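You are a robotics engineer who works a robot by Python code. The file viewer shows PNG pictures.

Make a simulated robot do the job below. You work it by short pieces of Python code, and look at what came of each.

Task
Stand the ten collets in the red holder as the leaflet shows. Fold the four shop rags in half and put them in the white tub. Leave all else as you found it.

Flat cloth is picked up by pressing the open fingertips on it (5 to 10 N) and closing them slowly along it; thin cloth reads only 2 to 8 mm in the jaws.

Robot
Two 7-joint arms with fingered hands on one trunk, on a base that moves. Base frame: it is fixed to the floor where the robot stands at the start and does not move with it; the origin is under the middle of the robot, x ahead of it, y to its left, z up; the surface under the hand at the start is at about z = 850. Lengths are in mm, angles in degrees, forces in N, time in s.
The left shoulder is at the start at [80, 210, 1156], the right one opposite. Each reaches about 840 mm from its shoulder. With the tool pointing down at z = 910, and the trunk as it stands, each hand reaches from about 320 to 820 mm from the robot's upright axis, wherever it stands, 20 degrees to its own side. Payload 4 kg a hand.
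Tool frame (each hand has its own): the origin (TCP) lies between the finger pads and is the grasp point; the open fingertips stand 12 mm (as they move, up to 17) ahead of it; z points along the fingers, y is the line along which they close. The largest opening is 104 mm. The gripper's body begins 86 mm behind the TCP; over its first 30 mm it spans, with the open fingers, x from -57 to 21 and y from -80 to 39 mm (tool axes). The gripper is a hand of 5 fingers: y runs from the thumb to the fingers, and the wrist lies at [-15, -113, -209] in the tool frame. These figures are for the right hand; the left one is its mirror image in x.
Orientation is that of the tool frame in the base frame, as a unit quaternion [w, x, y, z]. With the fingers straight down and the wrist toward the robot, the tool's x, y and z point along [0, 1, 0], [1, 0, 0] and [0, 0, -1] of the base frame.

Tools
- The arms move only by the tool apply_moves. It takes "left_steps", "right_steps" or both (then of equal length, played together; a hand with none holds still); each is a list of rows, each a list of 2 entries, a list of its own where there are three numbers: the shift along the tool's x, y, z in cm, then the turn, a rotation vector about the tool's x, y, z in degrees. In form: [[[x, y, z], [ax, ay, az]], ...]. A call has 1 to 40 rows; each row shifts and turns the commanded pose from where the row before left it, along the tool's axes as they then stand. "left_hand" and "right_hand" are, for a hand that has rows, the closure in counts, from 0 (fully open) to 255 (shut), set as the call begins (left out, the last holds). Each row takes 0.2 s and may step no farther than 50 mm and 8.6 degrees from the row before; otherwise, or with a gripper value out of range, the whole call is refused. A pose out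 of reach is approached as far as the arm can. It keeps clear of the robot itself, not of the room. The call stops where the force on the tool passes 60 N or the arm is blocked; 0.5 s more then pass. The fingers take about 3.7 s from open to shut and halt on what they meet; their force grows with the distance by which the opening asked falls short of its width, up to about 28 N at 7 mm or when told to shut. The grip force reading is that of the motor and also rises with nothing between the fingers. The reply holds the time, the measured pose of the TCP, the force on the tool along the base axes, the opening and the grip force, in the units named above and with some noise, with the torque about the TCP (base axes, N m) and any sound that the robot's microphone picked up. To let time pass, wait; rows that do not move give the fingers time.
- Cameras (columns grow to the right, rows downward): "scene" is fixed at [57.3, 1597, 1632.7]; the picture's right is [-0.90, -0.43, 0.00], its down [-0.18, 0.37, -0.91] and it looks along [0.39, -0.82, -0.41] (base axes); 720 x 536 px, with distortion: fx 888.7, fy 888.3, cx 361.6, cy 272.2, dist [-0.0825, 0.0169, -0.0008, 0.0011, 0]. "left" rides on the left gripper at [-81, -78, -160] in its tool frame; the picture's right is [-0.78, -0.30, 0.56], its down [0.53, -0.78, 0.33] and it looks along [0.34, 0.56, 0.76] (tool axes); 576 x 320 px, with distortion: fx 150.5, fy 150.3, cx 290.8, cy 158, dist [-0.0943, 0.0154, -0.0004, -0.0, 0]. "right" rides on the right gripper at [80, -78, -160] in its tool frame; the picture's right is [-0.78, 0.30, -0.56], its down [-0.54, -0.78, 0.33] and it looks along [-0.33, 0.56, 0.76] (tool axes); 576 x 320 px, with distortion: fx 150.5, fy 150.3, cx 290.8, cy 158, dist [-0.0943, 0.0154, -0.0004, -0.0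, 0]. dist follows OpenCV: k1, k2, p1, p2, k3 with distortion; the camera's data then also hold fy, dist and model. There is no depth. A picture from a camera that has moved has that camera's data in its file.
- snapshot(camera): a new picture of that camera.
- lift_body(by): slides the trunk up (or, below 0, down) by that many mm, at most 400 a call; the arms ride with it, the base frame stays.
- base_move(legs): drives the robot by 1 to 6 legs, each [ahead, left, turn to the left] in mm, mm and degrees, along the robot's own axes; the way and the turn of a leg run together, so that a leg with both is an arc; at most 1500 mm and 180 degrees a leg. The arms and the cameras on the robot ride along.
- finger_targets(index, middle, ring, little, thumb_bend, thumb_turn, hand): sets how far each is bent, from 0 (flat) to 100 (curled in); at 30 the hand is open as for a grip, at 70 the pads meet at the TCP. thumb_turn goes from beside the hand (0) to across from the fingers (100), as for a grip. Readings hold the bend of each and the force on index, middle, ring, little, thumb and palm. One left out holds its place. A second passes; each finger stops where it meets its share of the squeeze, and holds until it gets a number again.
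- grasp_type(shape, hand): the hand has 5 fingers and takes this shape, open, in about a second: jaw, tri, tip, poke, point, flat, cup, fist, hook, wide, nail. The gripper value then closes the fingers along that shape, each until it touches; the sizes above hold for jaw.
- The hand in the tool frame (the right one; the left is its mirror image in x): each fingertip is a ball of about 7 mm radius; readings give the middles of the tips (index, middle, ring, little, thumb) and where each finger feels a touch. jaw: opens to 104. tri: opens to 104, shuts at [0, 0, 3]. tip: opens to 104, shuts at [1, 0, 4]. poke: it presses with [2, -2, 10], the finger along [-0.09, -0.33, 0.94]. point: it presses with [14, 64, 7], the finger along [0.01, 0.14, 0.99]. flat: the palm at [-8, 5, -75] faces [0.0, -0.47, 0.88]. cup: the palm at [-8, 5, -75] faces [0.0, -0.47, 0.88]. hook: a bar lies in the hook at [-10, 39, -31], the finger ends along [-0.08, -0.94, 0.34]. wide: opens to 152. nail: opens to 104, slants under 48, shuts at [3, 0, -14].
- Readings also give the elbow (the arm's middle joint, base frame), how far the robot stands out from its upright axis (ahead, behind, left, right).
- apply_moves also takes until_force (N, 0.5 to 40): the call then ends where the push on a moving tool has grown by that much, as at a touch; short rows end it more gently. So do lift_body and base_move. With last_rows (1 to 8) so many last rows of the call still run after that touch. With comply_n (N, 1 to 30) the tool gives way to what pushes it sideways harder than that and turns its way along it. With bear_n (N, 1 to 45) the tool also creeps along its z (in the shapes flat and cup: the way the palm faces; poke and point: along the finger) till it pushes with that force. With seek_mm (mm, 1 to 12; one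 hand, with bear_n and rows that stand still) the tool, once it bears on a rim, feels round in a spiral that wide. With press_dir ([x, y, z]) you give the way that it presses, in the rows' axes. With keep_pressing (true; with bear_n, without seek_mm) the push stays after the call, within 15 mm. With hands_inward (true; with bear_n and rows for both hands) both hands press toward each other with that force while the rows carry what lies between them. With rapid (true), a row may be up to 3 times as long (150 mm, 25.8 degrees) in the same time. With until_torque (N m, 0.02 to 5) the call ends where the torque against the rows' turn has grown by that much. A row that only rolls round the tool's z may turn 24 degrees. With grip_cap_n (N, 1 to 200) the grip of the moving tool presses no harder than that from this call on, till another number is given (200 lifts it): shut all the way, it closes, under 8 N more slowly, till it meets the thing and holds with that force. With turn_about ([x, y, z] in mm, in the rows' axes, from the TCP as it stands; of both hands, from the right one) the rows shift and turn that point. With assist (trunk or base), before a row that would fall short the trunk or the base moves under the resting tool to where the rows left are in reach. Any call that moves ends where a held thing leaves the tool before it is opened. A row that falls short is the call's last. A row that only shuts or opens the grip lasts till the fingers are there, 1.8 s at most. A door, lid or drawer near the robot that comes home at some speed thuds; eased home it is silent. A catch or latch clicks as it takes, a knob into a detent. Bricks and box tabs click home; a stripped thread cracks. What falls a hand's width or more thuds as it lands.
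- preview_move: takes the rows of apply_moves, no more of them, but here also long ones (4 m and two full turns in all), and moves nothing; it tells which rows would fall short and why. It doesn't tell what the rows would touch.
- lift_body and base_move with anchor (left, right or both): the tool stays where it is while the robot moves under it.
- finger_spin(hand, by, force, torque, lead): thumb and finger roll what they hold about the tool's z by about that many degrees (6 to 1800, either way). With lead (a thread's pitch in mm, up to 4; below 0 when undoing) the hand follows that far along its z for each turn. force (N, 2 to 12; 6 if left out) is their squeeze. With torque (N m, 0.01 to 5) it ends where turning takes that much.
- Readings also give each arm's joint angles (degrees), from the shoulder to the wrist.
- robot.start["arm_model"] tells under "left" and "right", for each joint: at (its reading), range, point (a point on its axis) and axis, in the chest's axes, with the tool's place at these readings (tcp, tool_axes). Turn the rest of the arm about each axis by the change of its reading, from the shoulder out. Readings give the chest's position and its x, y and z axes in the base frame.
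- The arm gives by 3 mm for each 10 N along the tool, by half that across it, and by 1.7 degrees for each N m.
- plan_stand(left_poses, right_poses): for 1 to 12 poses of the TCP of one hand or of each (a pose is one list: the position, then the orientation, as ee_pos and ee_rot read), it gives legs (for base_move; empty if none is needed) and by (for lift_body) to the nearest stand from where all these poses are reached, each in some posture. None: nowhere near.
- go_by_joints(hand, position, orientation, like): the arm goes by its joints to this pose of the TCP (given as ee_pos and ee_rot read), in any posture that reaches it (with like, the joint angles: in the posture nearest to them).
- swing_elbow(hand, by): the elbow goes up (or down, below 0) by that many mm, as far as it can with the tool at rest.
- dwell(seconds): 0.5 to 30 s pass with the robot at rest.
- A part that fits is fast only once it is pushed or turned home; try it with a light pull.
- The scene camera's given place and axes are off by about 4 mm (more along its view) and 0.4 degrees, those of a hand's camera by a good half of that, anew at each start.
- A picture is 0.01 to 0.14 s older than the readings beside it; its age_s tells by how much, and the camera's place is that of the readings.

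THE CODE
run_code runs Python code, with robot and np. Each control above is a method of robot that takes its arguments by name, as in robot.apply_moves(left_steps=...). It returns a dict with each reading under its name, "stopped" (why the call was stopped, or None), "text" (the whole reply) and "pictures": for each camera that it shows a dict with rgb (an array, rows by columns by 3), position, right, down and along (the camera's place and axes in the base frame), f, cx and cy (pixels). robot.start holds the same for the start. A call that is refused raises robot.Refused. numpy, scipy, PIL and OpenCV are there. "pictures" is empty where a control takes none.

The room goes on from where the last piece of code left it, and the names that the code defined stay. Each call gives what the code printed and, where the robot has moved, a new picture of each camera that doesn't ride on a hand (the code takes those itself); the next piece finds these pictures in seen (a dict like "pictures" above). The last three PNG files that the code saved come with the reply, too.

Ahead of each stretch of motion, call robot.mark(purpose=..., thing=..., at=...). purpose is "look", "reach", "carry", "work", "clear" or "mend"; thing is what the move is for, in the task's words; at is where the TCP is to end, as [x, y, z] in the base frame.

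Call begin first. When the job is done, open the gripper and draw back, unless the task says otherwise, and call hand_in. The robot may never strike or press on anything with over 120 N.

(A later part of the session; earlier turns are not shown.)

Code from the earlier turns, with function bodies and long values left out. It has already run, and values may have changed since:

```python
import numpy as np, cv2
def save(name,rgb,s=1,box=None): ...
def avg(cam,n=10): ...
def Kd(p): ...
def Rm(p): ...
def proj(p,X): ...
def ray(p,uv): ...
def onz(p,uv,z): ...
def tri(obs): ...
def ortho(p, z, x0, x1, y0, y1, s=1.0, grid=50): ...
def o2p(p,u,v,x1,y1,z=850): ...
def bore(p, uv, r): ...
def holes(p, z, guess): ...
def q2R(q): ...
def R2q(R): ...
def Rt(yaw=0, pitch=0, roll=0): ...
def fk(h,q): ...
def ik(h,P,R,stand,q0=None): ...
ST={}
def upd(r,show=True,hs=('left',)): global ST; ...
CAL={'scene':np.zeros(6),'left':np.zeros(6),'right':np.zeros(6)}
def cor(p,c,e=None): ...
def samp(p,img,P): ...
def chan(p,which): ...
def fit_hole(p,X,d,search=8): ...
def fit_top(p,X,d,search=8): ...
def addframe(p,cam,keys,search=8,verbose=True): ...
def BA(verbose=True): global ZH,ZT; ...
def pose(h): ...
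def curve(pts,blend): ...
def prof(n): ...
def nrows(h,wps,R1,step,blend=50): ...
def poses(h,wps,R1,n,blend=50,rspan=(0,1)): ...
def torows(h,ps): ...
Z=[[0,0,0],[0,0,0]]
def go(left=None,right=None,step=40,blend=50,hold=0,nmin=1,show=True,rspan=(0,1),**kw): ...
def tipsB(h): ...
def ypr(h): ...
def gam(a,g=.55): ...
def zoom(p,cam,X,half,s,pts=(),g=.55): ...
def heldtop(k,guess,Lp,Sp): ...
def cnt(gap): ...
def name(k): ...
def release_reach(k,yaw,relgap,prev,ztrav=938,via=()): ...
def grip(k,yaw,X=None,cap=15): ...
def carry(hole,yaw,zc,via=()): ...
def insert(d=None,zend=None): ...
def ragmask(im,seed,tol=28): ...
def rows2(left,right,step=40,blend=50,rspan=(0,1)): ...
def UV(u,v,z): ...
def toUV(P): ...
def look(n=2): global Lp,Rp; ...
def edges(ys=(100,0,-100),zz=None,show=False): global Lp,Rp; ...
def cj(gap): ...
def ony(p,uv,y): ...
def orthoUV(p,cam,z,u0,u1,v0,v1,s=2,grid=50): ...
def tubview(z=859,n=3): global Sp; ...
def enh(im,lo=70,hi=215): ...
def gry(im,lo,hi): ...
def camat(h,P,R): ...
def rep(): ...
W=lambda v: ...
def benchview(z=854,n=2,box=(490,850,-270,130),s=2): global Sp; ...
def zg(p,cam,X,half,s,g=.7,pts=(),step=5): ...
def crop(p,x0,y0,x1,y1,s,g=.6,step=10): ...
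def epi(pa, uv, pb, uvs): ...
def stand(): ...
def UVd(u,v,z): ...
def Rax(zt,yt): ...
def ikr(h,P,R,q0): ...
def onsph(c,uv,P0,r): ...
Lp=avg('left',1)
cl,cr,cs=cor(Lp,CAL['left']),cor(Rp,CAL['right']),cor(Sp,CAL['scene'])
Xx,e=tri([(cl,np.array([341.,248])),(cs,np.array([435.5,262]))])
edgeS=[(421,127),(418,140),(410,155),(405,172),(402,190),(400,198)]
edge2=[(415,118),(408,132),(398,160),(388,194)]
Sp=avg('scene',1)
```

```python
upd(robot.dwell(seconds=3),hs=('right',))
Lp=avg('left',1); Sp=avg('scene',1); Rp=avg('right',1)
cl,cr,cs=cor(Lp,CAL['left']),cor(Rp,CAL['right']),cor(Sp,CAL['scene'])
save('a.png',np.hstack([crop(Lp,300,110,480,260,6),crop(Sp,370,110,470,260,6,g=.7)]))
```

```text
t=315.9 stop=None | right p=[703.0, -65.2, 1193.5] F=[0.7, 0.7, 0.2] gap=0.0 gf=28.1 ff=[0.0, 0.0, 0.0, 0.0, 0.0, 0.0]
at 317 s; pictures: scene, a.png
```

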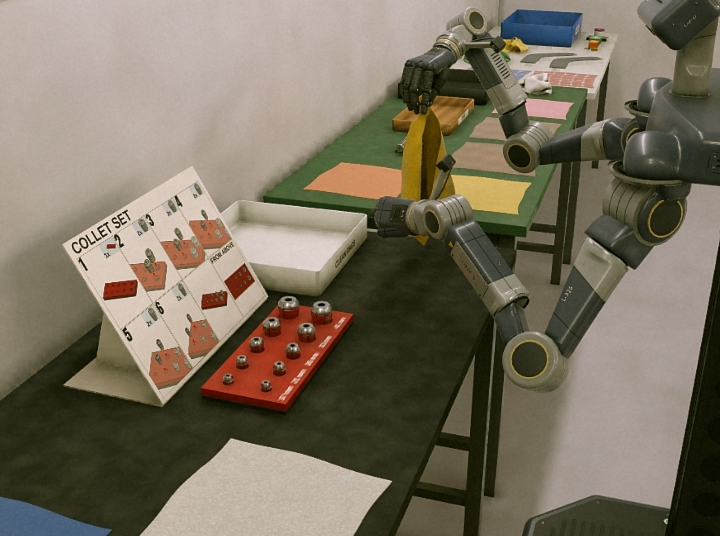

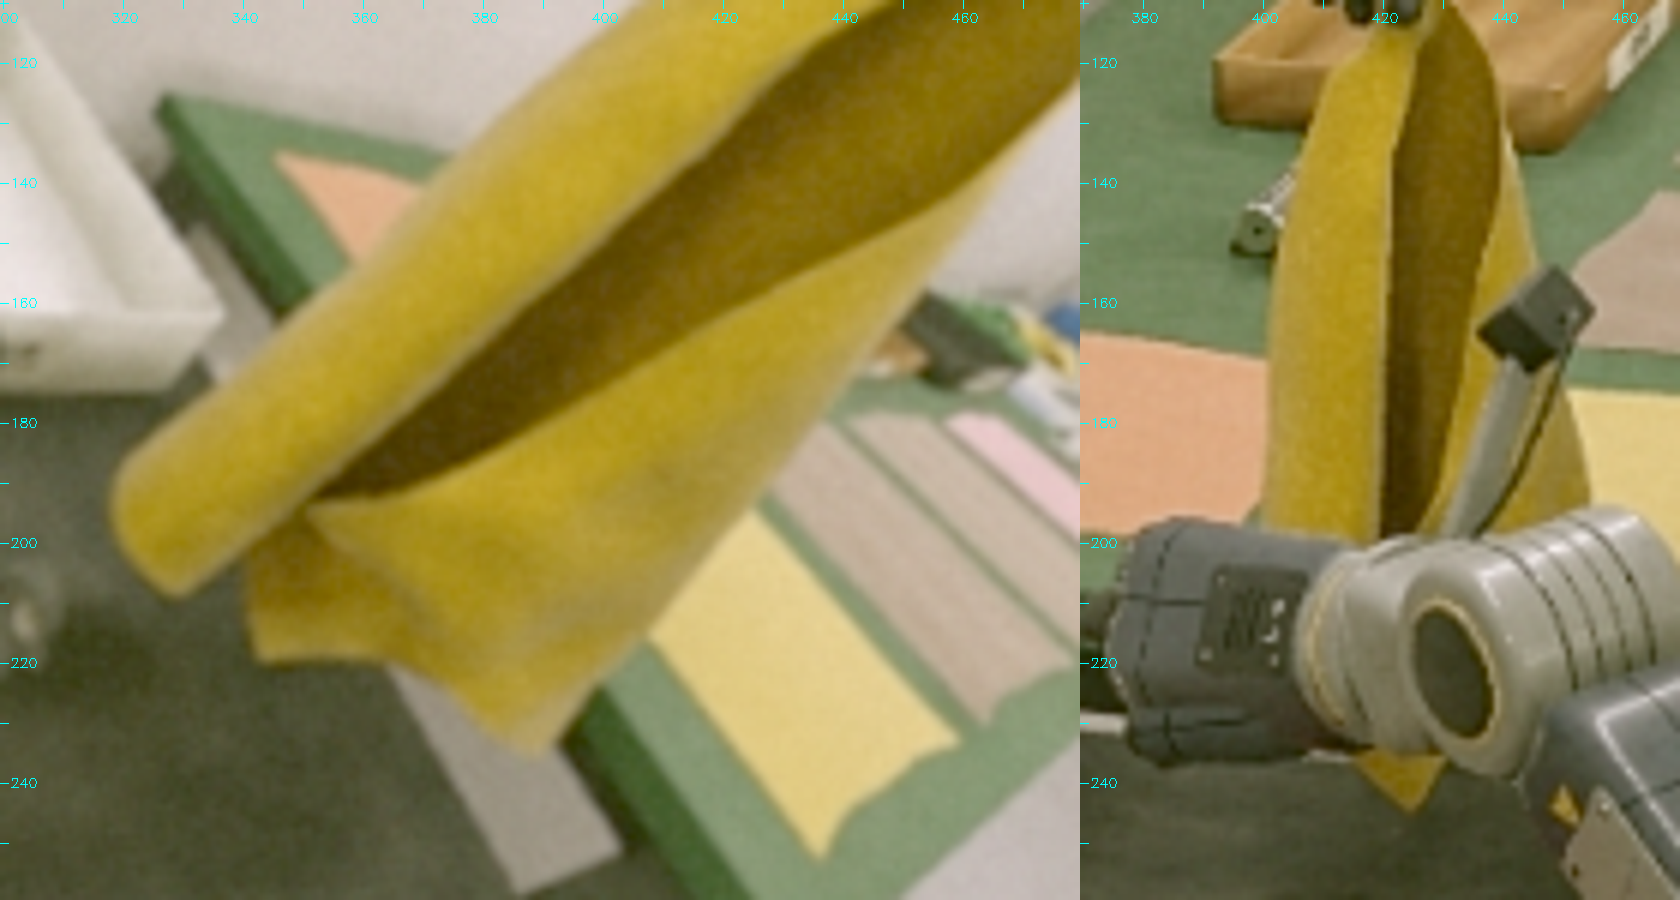

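```python
PR=pose('right')[0]
eS=[(439.5,130),(438.5,143),(434.5,165),(431.5,182),(428.5,193),(425,200),(420,207)]
for w in((460,141),(430,156),(400,174),(378,187),(364,192),(351,194.5)):
    r=epi(cl,w,cs,eS); print('edge',w,r,np.linalg.norm(UV(*r[1])-PR).round())
eS2=[(426,115),(421.5,135),(420.5,160),(419.5,185),(419,200),(418,215),(417,230)]
for w in((420,131),(380,166),(345,197),(329,208)):
    r=epi(cl,w,cs,eS2); print('fold',w,r,np.linalg.norm(UV(*r[1])-PR).round())
Xx,e=tri([(cl,np.array([343.,219])),(cs,np.array([424.5,244.5]))]); print(toUV(Xx).round(),e,np.linalg.norm(Xx-PR))
d=ray(cl,np.array([351,194.5]))[0]
for t in range(240,340,15):
    Pp=cl['position']+t*d; print(t,toUV(Pp).round(),np.linalg.norm(Pp-PR).round(),proj(cs,Pp).round())
for w in((370,210),(388,235)):
  for r in(240,250,260): print(w,r,toUV(onsph(cl,w,PR,r)).round())
```

```text
edge (460, 141) (np.float64(0.0), array([ 664., -209., 1135.]), array([440., 130.])) 87.0
edge (430, 156) (np.float64(0.1), array([ 640.,  -84., 1119.]), array([436., 155.])) 112.0
edge (400, 174) (np.float64(0.1), array([ 641.,  -70., 1093.]), array([434., 169.])) 138.0
edge (378, 187) (np.float64(0.0), array([ 642.,  -60., 1073.]), array([432., 181.])) 158.0
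edge (364, 192) (np.float64(0.0), array([ 635.,  -28., 1077.]), array([431., 184.])) 178.0
edge (351, 194.5) (np.float64(0.0), array([ 627.,    5., 1090.]), array([431., 183.])) 197.0
fold (420, 131) (np.float64(0.1), array([ 687., -143., 1123.]), array([421., 143.])) 71.0
fold (380, 166) (np.float64(0.0), array([ 682., -120., 1062.]), array([420., 175.])) 135.0
fold (345, 197) (np.float64(0.0), array([ 680., -110.,  988.]), array([418., 210.])) 210.0
fold (329, 208) (np.float64(0.0), array([677., -91., 962.]), array([417., 225.])) 239.0
[ 685. -198.  874.] [array([-0.4, -0.7]), array([0.8, 0.1])] 322.6993418973772
240 [ 672.  -98. 1010.] 192.0 [[421. 202.]]
255 [ 676. -110. 1001.] 197.0 [[420. 204.]]
270 [ 681. -121.  992.] 203.0 [[419. 206.]]
285 [ 686. -132.  984.] 211.0 [[418. 208.]]
300 [ 691. -143.  975.] 219.0 [[417. 210.]]
315 [ 696. -155.  966.] 227.0 [[417. 212.]]
330 [ 700. -166.  958.] 237.0 [[416. 214.]]
(370, 210) 240 [ 662. -190.  959.]
(370, 210) 250 [ 665. -202.  950.]
(370, 210) 260 [ 668. -214.  942.]
(388, 235) 240 [ 610. -180.  969.]
(388, 235) 250 [ 610. -193.  960.]
(388, 235) 260 [ 611. -206.  952.]
at 317 s; pictures: none, as the robot has not moved
```

```python
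cl1=cl; Lp1=Lp
RL=Rax((-.5,-.72,-.48),(.82,-.57,0))
Pp=UV(715,-55,1055)
print(ikr('left',Pp,RL,ST['left_joint angles']))
robot.mark(purpose='mend',thing='yellow shop rag',at=Pp.round().tolist())
go(left=([Pp],RL),step=25,hold=2,left_hand=cj(30))
print(ST['left_joint angles'],toUV(ST['left_elbow']).round())
look(1); Sp=avg('scene',1)
cl,cr,cs=cor(Lp,CAL['left']),cor(Rp,CAL['right']),cor(Sp,CAL['scene']); print(toUV(cl['position']).round())
save('a.png',np.hstack([crop(Lp,260,130,440,280,6),crop(Sp,370,110,470,260,6,g=.7)]))
```

```text
([15.0, 63.0, -37.0, 60.0, 94.0, -77.0, 14.0], np.float64(0.0), [483.0, 272.0, 1009.0])
t=319.6 stop=None | left p=[715.9, 32.4, 1054.5] F=[2.7, -1.3, 1.9] gap=29.2 gf=0.0 ff=[0.0, 0.0, 0.1, 0.0, 0.1, 0.0]
[18.4, 66.3, -46.4, 61.0, 101.6, -72.3, 14.0] [ 484.  295. 1024.]
[ 711.   72. 1201.]
at 320 s; pictures: scene, l.png, a.png
```

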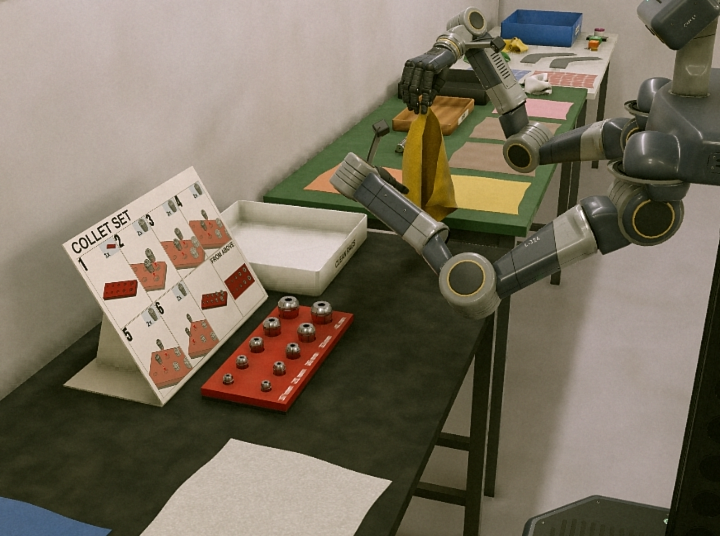

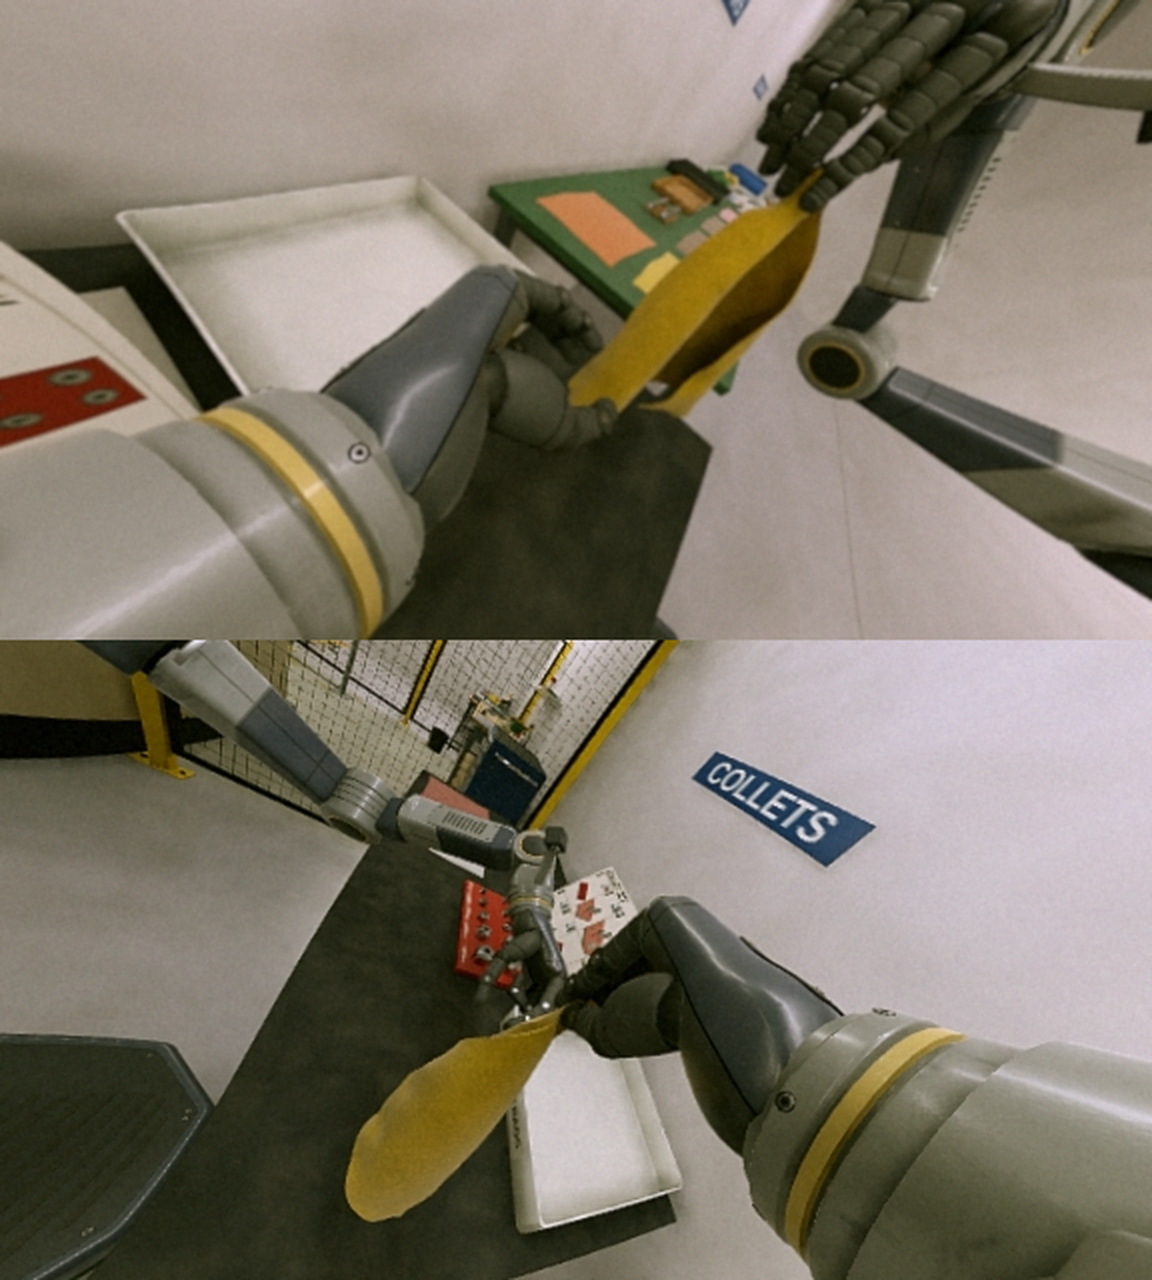

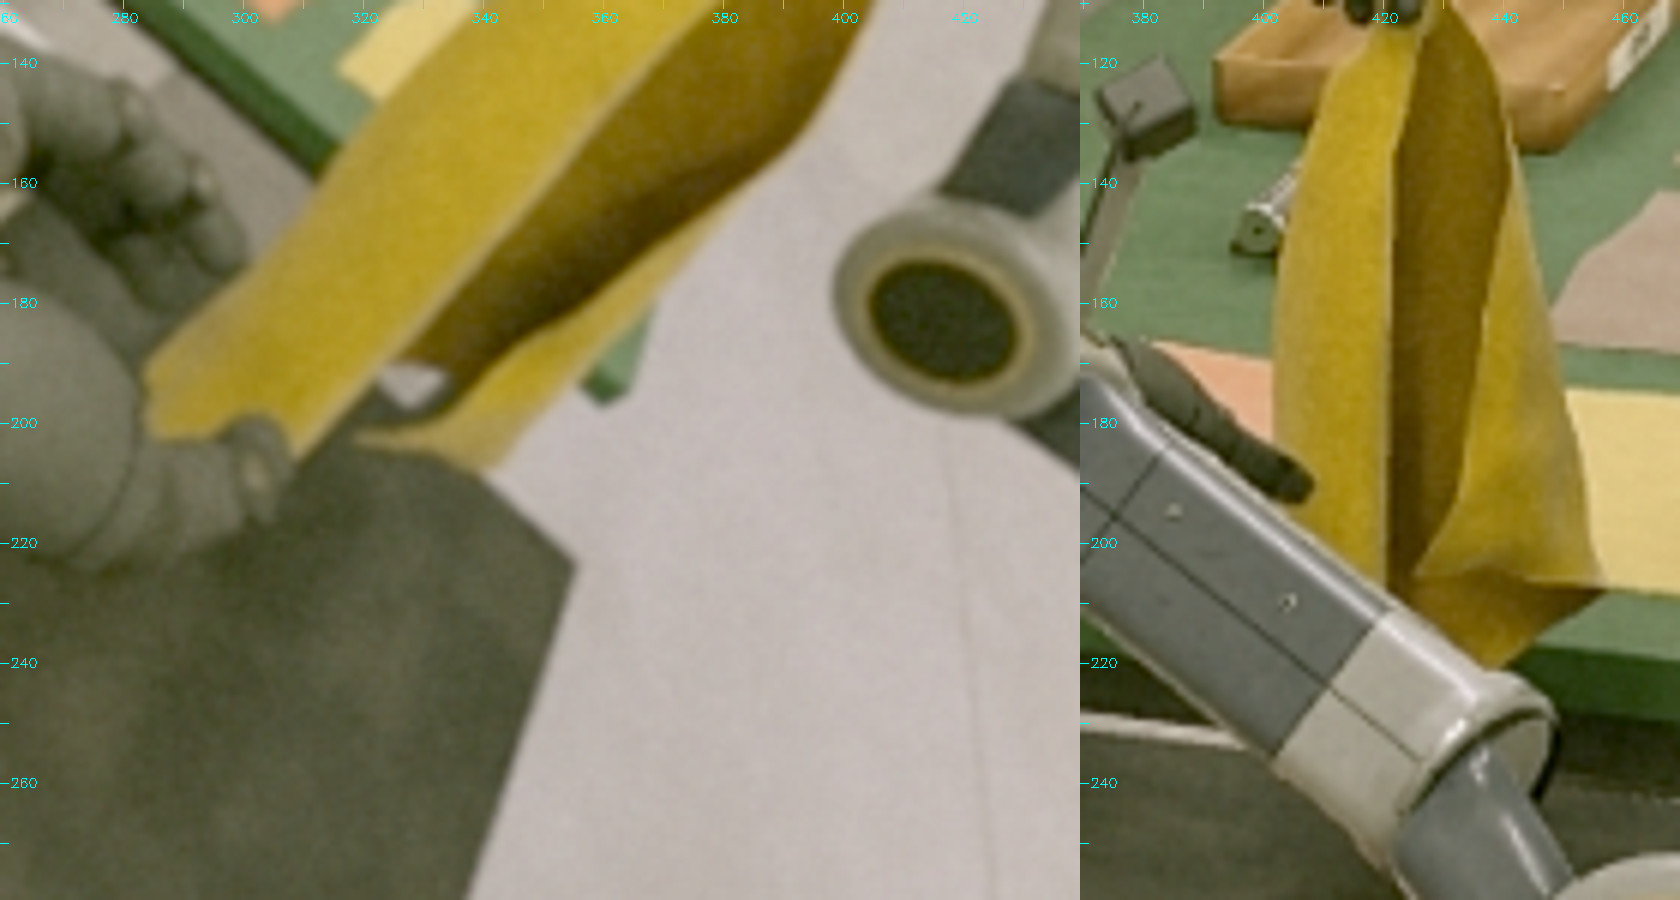

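```python
A_=np.array
for obs in([(cl,A_([318.,202.3])),(cs,A_([425.,205.5]))],[(cl,A_([318.,202.3])),(cl1,A_([351,194.5]))]):
    Xx,e=tri(obs); print('tip',toUV(Xx).round(),e,np.linalg.norm(Xx-PR).round())
eS=[(440.5,130),(440,143),(437,160),(434.5,178),(432,194),(425,205.5)]
for w in((385,160),(365,175),(345,188),(334,198)): print('edge',w,epi(cl,w,cs,eS))
bS=[(425,205.5),(440,206),(456,207)]
for w in((330,204),(340,208)): print('bottom',w,epi(cl,w,cs,bS))
eS2=[(426,115),(422,135),(421,160),(420.7,185),(420.5,210),(420,230)]
for w in((360,148),(335,178),(320,195),(309,206)): print('D edge',w,epi(cl,w,cs,eS2))
```

```text
tip [ 668. -114.  998.] [array([0.1, 0. ]), array([-0.1,  0. ])] 200.0
tip [ 671. -100. 1011.] [array([-0.9,  0.5]), array([ 1.2, -0.2])] 191.0
edge (385, 160) (np.float64(0.17320508075688776), array([ 647., -141., 1122.]), array([440., 146.]))
edge (365, 175) (np.float64(0.1), array([ 650., -133., 1088.]), array([437., 162.]))
edge (345, 188) (np.float64(0.0), array([ 654., -131., 1048.]), array([434., 181.]))
edge (334, 198) (np.float64(0.0), array([ 655., -121., 1024.]), array([432., 193.]))
bottom (330, 204) (np.float64(0.0), array([ 646., -137.,  992.]), array([438., 206.]))
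bottom (340, 208) (np.float64(0.0), array([ 623., -151.,  988.]), array([449., 207.]))
D edge (360, 148) (np.float64(0.0), array([ 683., -133., 1115.]), array([421., 148.]))
D edge (335, 178) (np.float64(0.0), array([ 679., -117., 1060.]), array([421., 176.]))
D edge (320, 195) (np.float64(0.0), array([ 676., -109., 1020.]), array([421., 196.]))
D edge (309, 206) (np.float64(0.0), array([ 675., -105.,  984.]), array([420., 213.]))
at 320 s; pictures: none, as the robot has not moved
```

```python
RL=Rax((-.32,-.83,-.46),(.93,-.36,0))
PT=UV(652,-124,1010)
robot.mark(purpose='mend',thing='yellow shop rag',at=PT.round().tolist())
go(left=([PT-RL[:,2]*55,PT],RL),step=12,blend=25,hold=4,rspan=(0,.5),left_hand=cj(38))
print(ST['left_joint angles'],toUV(ST['left_elbow']).round(),[toUV(t).round(0).tolist() for t in tipsB('left')[[0,1,4]]])
look(1); Sp=avg('scene',1)
cl,cr,cs=cor(Lp,CAL['left']),cor(Rp,CAL['right']),cor(Sp,CAL['scene'])
save('a.png',np.hstack([crop(Lp,250,120,400,270,6),crop(Sp,380,130,480,280,6,g=.7)]))
```

```text
t=322.9 stop=None | left p=[662.7, -43.3, 1009.9] F=[4.0, 0.4, 1.9] gap=36.0 gf=0.0 ff=[0.0, 0.0, 0.0, 0.0, 0.0, 0.1]
[23.4, 52.4, -59.8, 89.1, 77.2, -50.1, 43.5] [437. 305. 966.] [[674.0, -141.0, 1016.0], [677.0, -132.0, 1000.0], [626.0, -117.0, 1009.0]]
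at 325 s; pictures: scene, l.png, a.png
```

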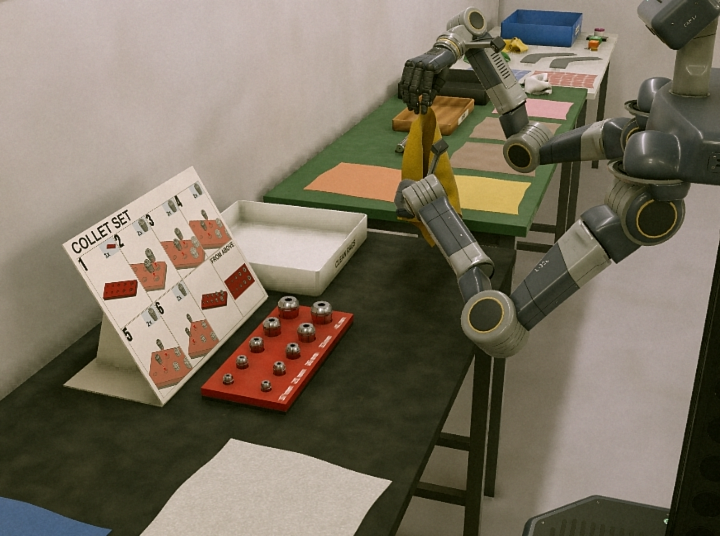

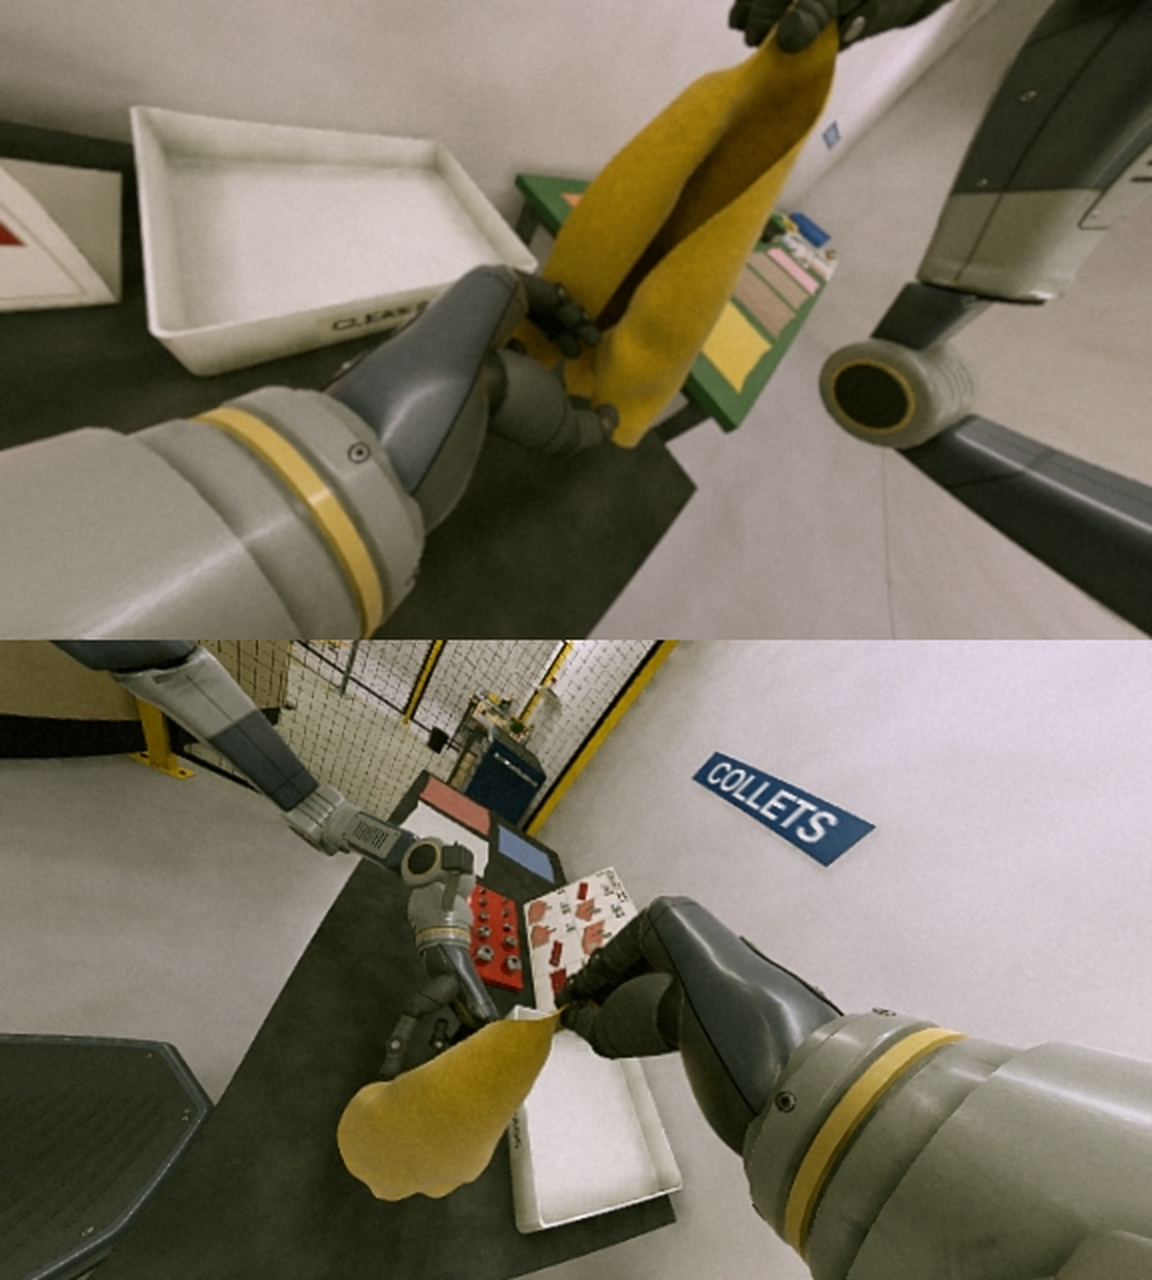

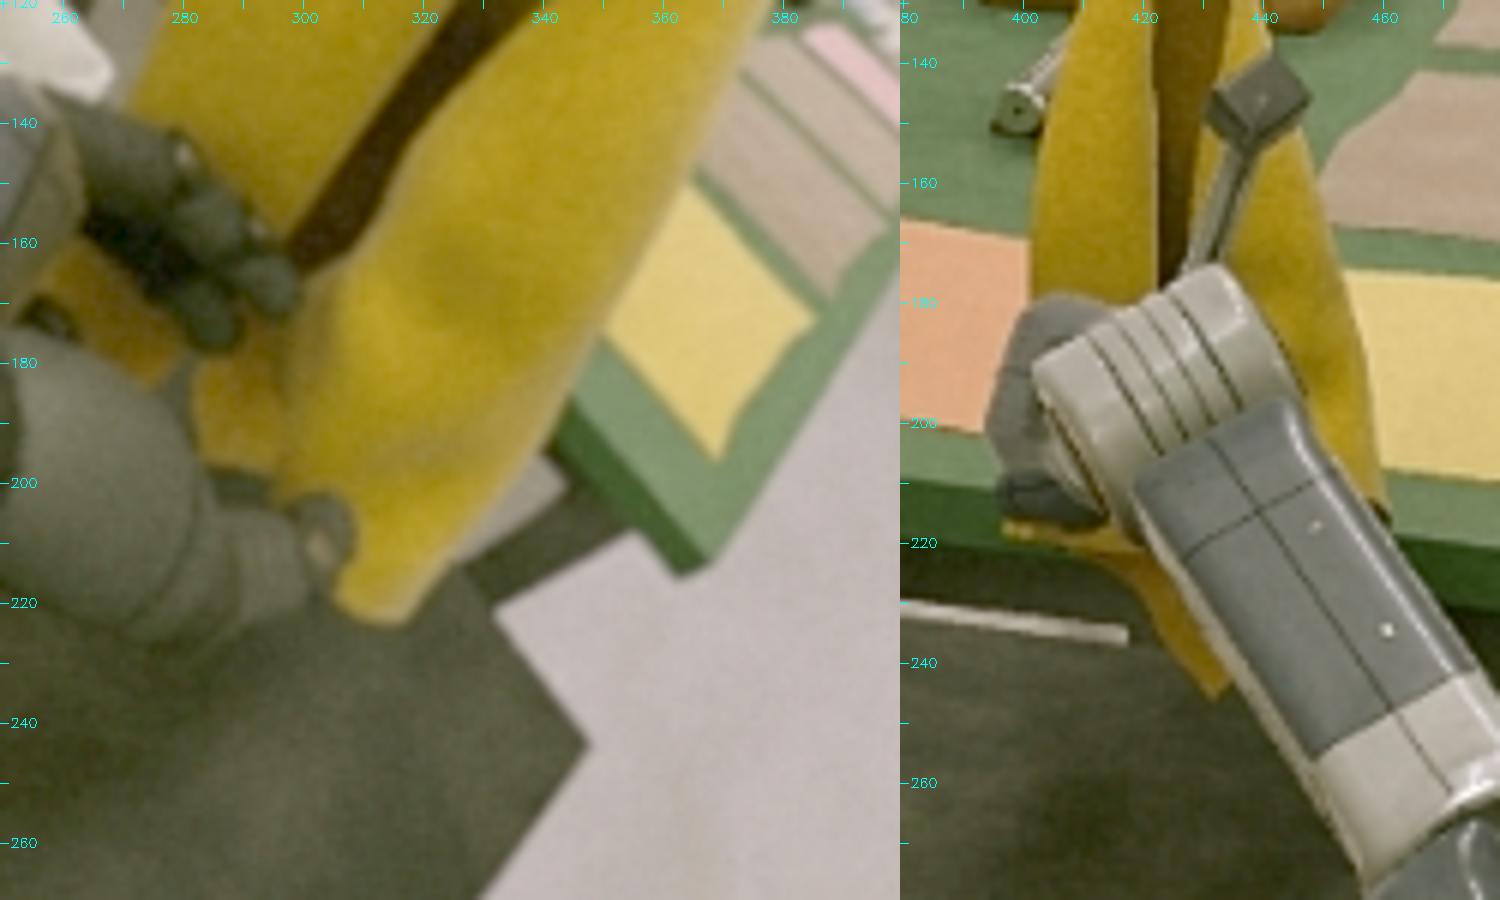

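```python
Lp=avg('left',8); Rp=avg('right',4)
save('a.png',np.hstack([crop(Lp,265,140,345,230,11,g=.8,step=5),crop(Rp,150,170,280,290,7)[:840].repeat(1,0) if False else np.pad(crop(Rp,150,170,280,290,7),((0,150),(0,0),(0,0)))]))
print([proj(cl,t).round(1) for t in tipsB('left')[[0,1,4]]],proj(cl,pose('left')[0]))
```

```text
[array([[295.8, 167.4]]), array([[285.1, 174.2]]), array([[303.4, 207.1]])] [[294.74889481 186.86567261]]
at 325 s; pictures: a.png
```

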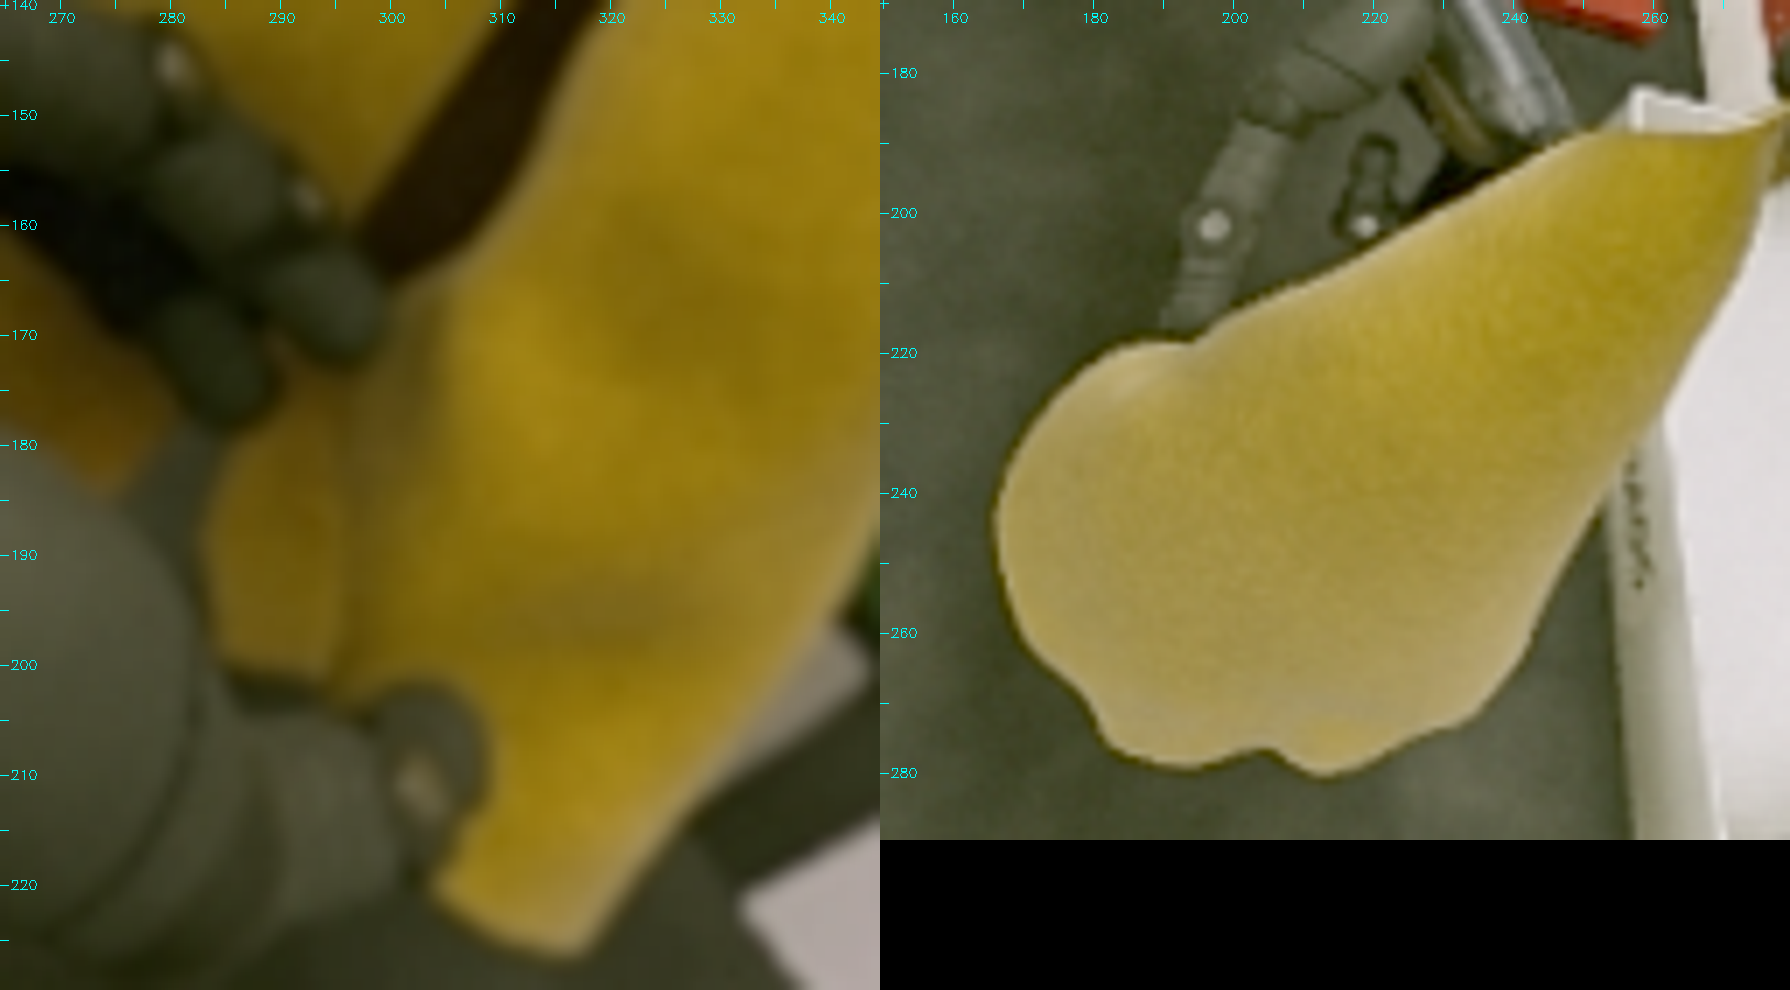

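```python
RL2=Rax((.66,-.64,-.38),(.70,.72,0))
Pp=UV(690,-100,982)-RL2[:,2]*65
print(toUV(Pp).round(),ikr('left',Pp,RL2,ST['left_joint angles']),ikr('left',UV(690,-100,982),RL2,ST['left_joint angles']))
w=[UV(668,-70,1030),Pp]
rows=torows('left',poses('left',w,RL2,nrows('left',w,RL2,20,25),25,(.3,1)))
print(len(rows),robot.preview_move(left_steps=rows)['text'][:400])
```

```text
[ 647.  -58. 1007.] ([7.0, 29.0, -64.0, 115.0, -32.0, -83.0, 127.0], np.float64(0.0), [366.0, 231.0, 891.0]) ([1.0, 36.0, -63.0, 100.0, -29.0, -79.0, 136.0], np.float64(0.0), [403.0, 217.0, 911.0])
12 every row is in reach
left fingertips at the last pose, as now bent (base frame): [[670.0, 38.0, 1014.0], [665.0, 42.0, 997.0], [597.0, 52.0, 1005.0], [587.0, 58.0, 997.0], [635.0, -2.0, 1006.0]]
at 325 s; pictures: scene
```

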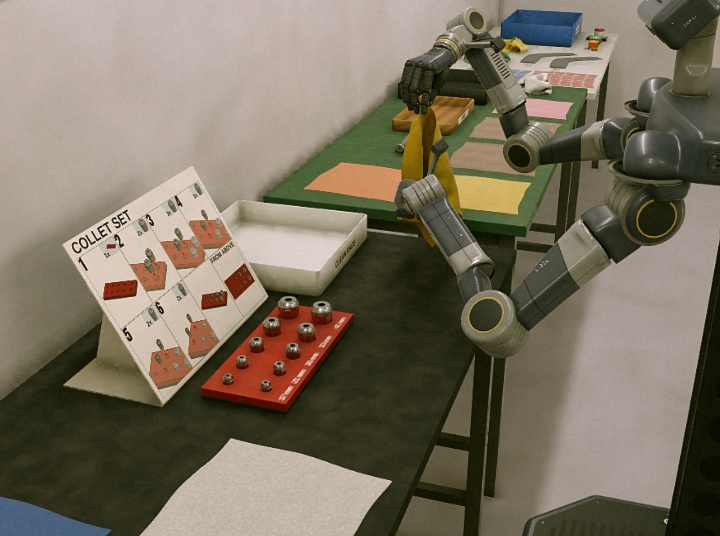

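```python
robot.mark(purpose='mend',thing='yellow shop rag',at=UV(690,-100,982).round().tolist())
upd(robot.apply_moves(left_steps=rows+[Z]*8,left_hand=cj(28)))
print(ST['left_joint angles'],toUV(ST['left_elbow']).round())
look(1); Sp=avg('scene',1)
cl,cr,cs=cor(Lp,CAL['left']),cor(Rp,CAL['right']),cor(Sp,CAL['scene']); print(toUV(cl['position']).round())
save('a.png',np.hstack([crop(Lp,260,110,410,260,6),crop(Sp,380,130,480,280,6,g=.7)]))
```

```text
Traceback (most recent call last):
  File "code107", line 2, in <module>
    upd(robot.apply_moves(left_steps=rows+[Z]*8,left_hand=cj(28)))
        ~~~~~~~~~~~~~~~~~^^^^^^^^^^^^^^^^^^^^^^^^^^^^^^^^^^^^^^^^
Refused: row 5 steps farther than a row can; nothing moved
at 325 s; pictures: scene
```

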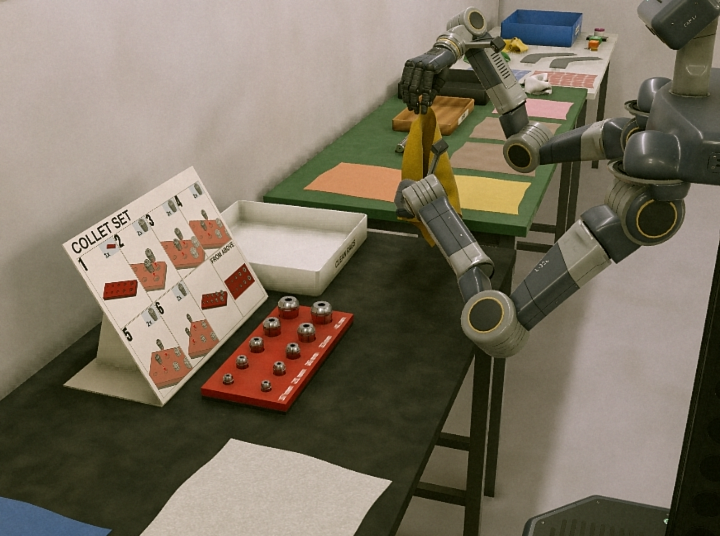

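```python
rows=torows('left',poses('left',w,RL2,16,25,(.3,1)))
upd(robot.apply_moves(left_steps=rows+[Z]*8,left_hand=cj(28)))
print(ST['left_joint angles'],toUV(ST['left_elbow']).round())
look(1); Sp=avg('scene',1)
cl,cr,cs=cor(Lp,CAL['left']),cor(Rp,CAL['right']),cor(Sp,CAL['scene']); print(toUV(cl['position']).round())
save('a.png',np.hstack([crop(Lp,260,110,410,260,6),crop(Sp,380,130,480,280,6,g=.7)]))
```

```text
t=326.3 stop=stopped in row 7 (left hand): the held thing left the tool; the commanded pose is now the measured one | left p=[667.1, -12.1, 1020.7] F=[2.9, -1.9, 3.4] gap=24.1 gf=0.0 ff=[0.1, 0.0, 0.0, 0.0, 0.0, 0.0]
[29.5, 50.3, -61.4, 97.0, 66.4, -49.1, 55.8] [420. 323. 958.]
[ 609.   26. 1162.]
at 328 s; pictures: scene, l.png, a.png
```

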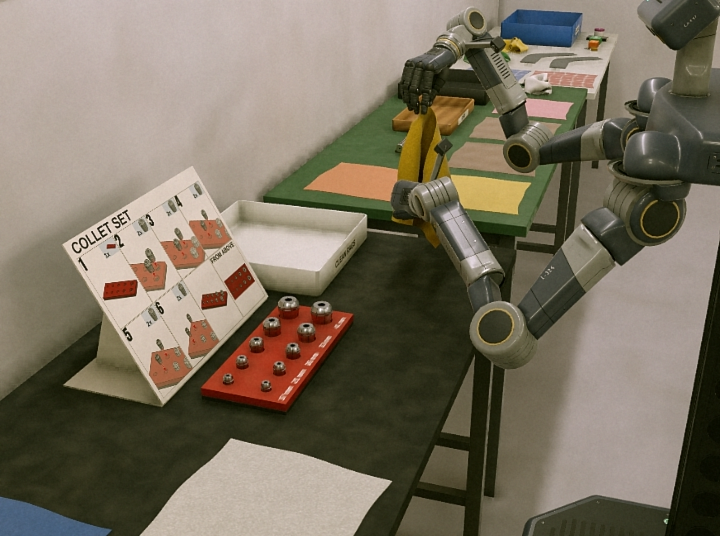

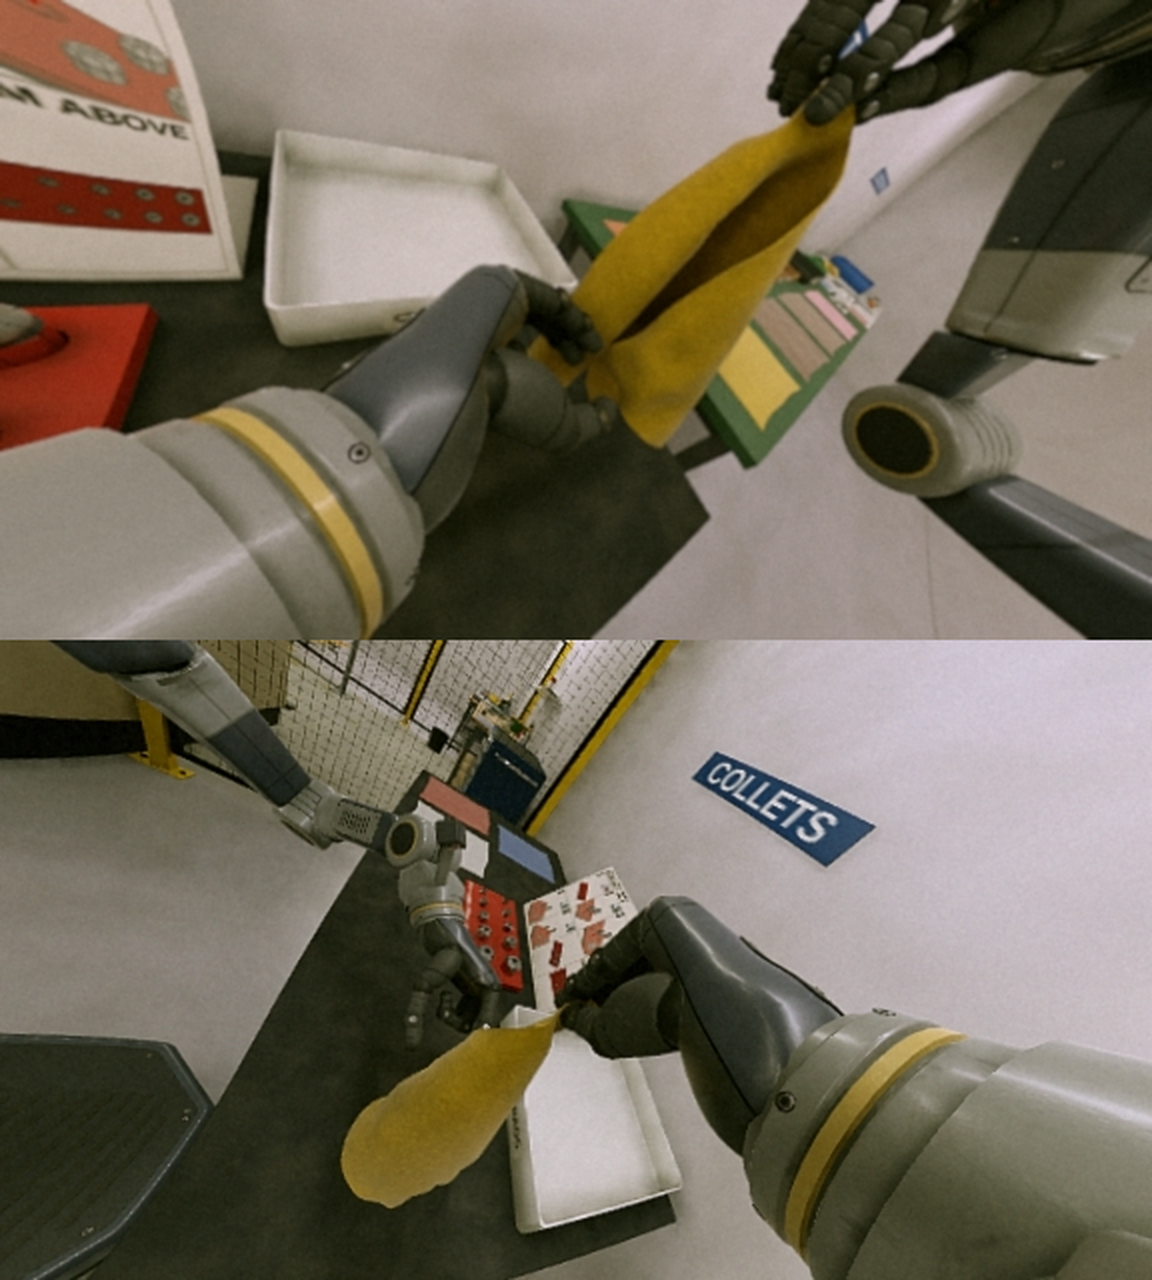

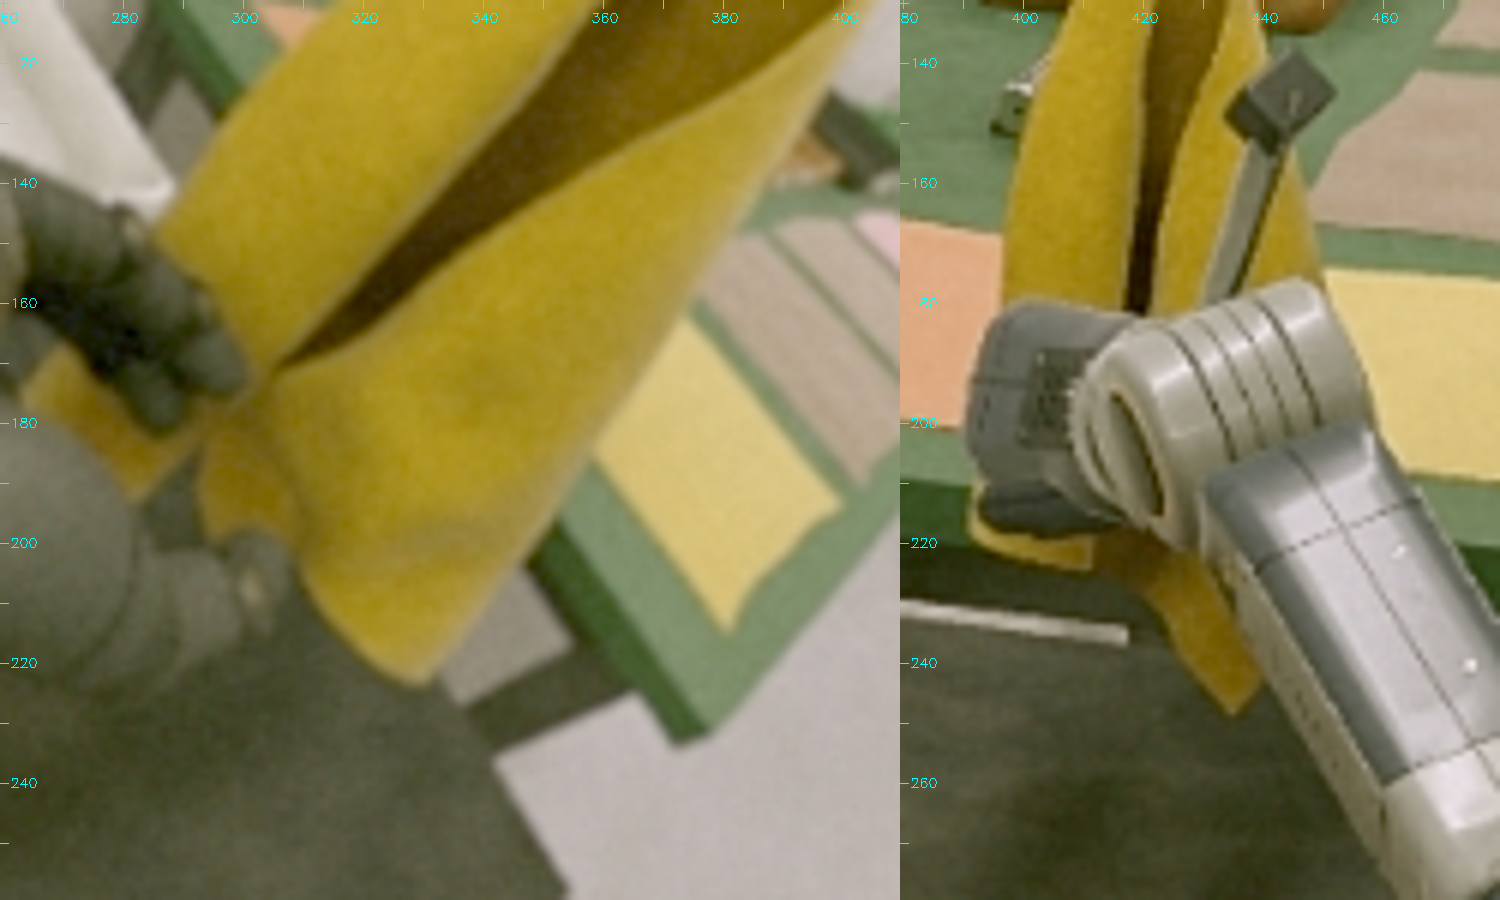

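```python
w=[UV(660,-68,1022),Pp]
rows=torows('left',poses('left',w,RL2,13,25,(0,1)))
upd(robot.apply_moves(left_steps=rows+[Z]*6))
print(ST['left_joint angles'],toUV(ST['left_elbow']).round())
look(1); Sp=avg('scene',1)
cl,cr,cs=cor(Lp,CAL['left']),cor(Rp,CAL['right']),cor(Sp,CAL['scene']); print(toUV(cl['position']).round())
save('a.png',np.hstack([crop(Lp,260,110,410,260,6),crop(Sp,380,130,480,280,6,g=.7)]))
```

```text
t=335.7 stop=None | left p=[649.4, 20.6, 1007.2] F=[2.1, 0.8, 3.5] gap=27.4 gf=0.1 ff=[0.0, 0.0, 0.0, 0.1, 0.0, 0.1]
[4.1, 27.6, -60.3, 114.9, -32.5, -83.0, 125.1] [360. 225. 886.]
[ 511.  -32. 1141.]
at 336 s; pictures: scene, l.png, a.png
```

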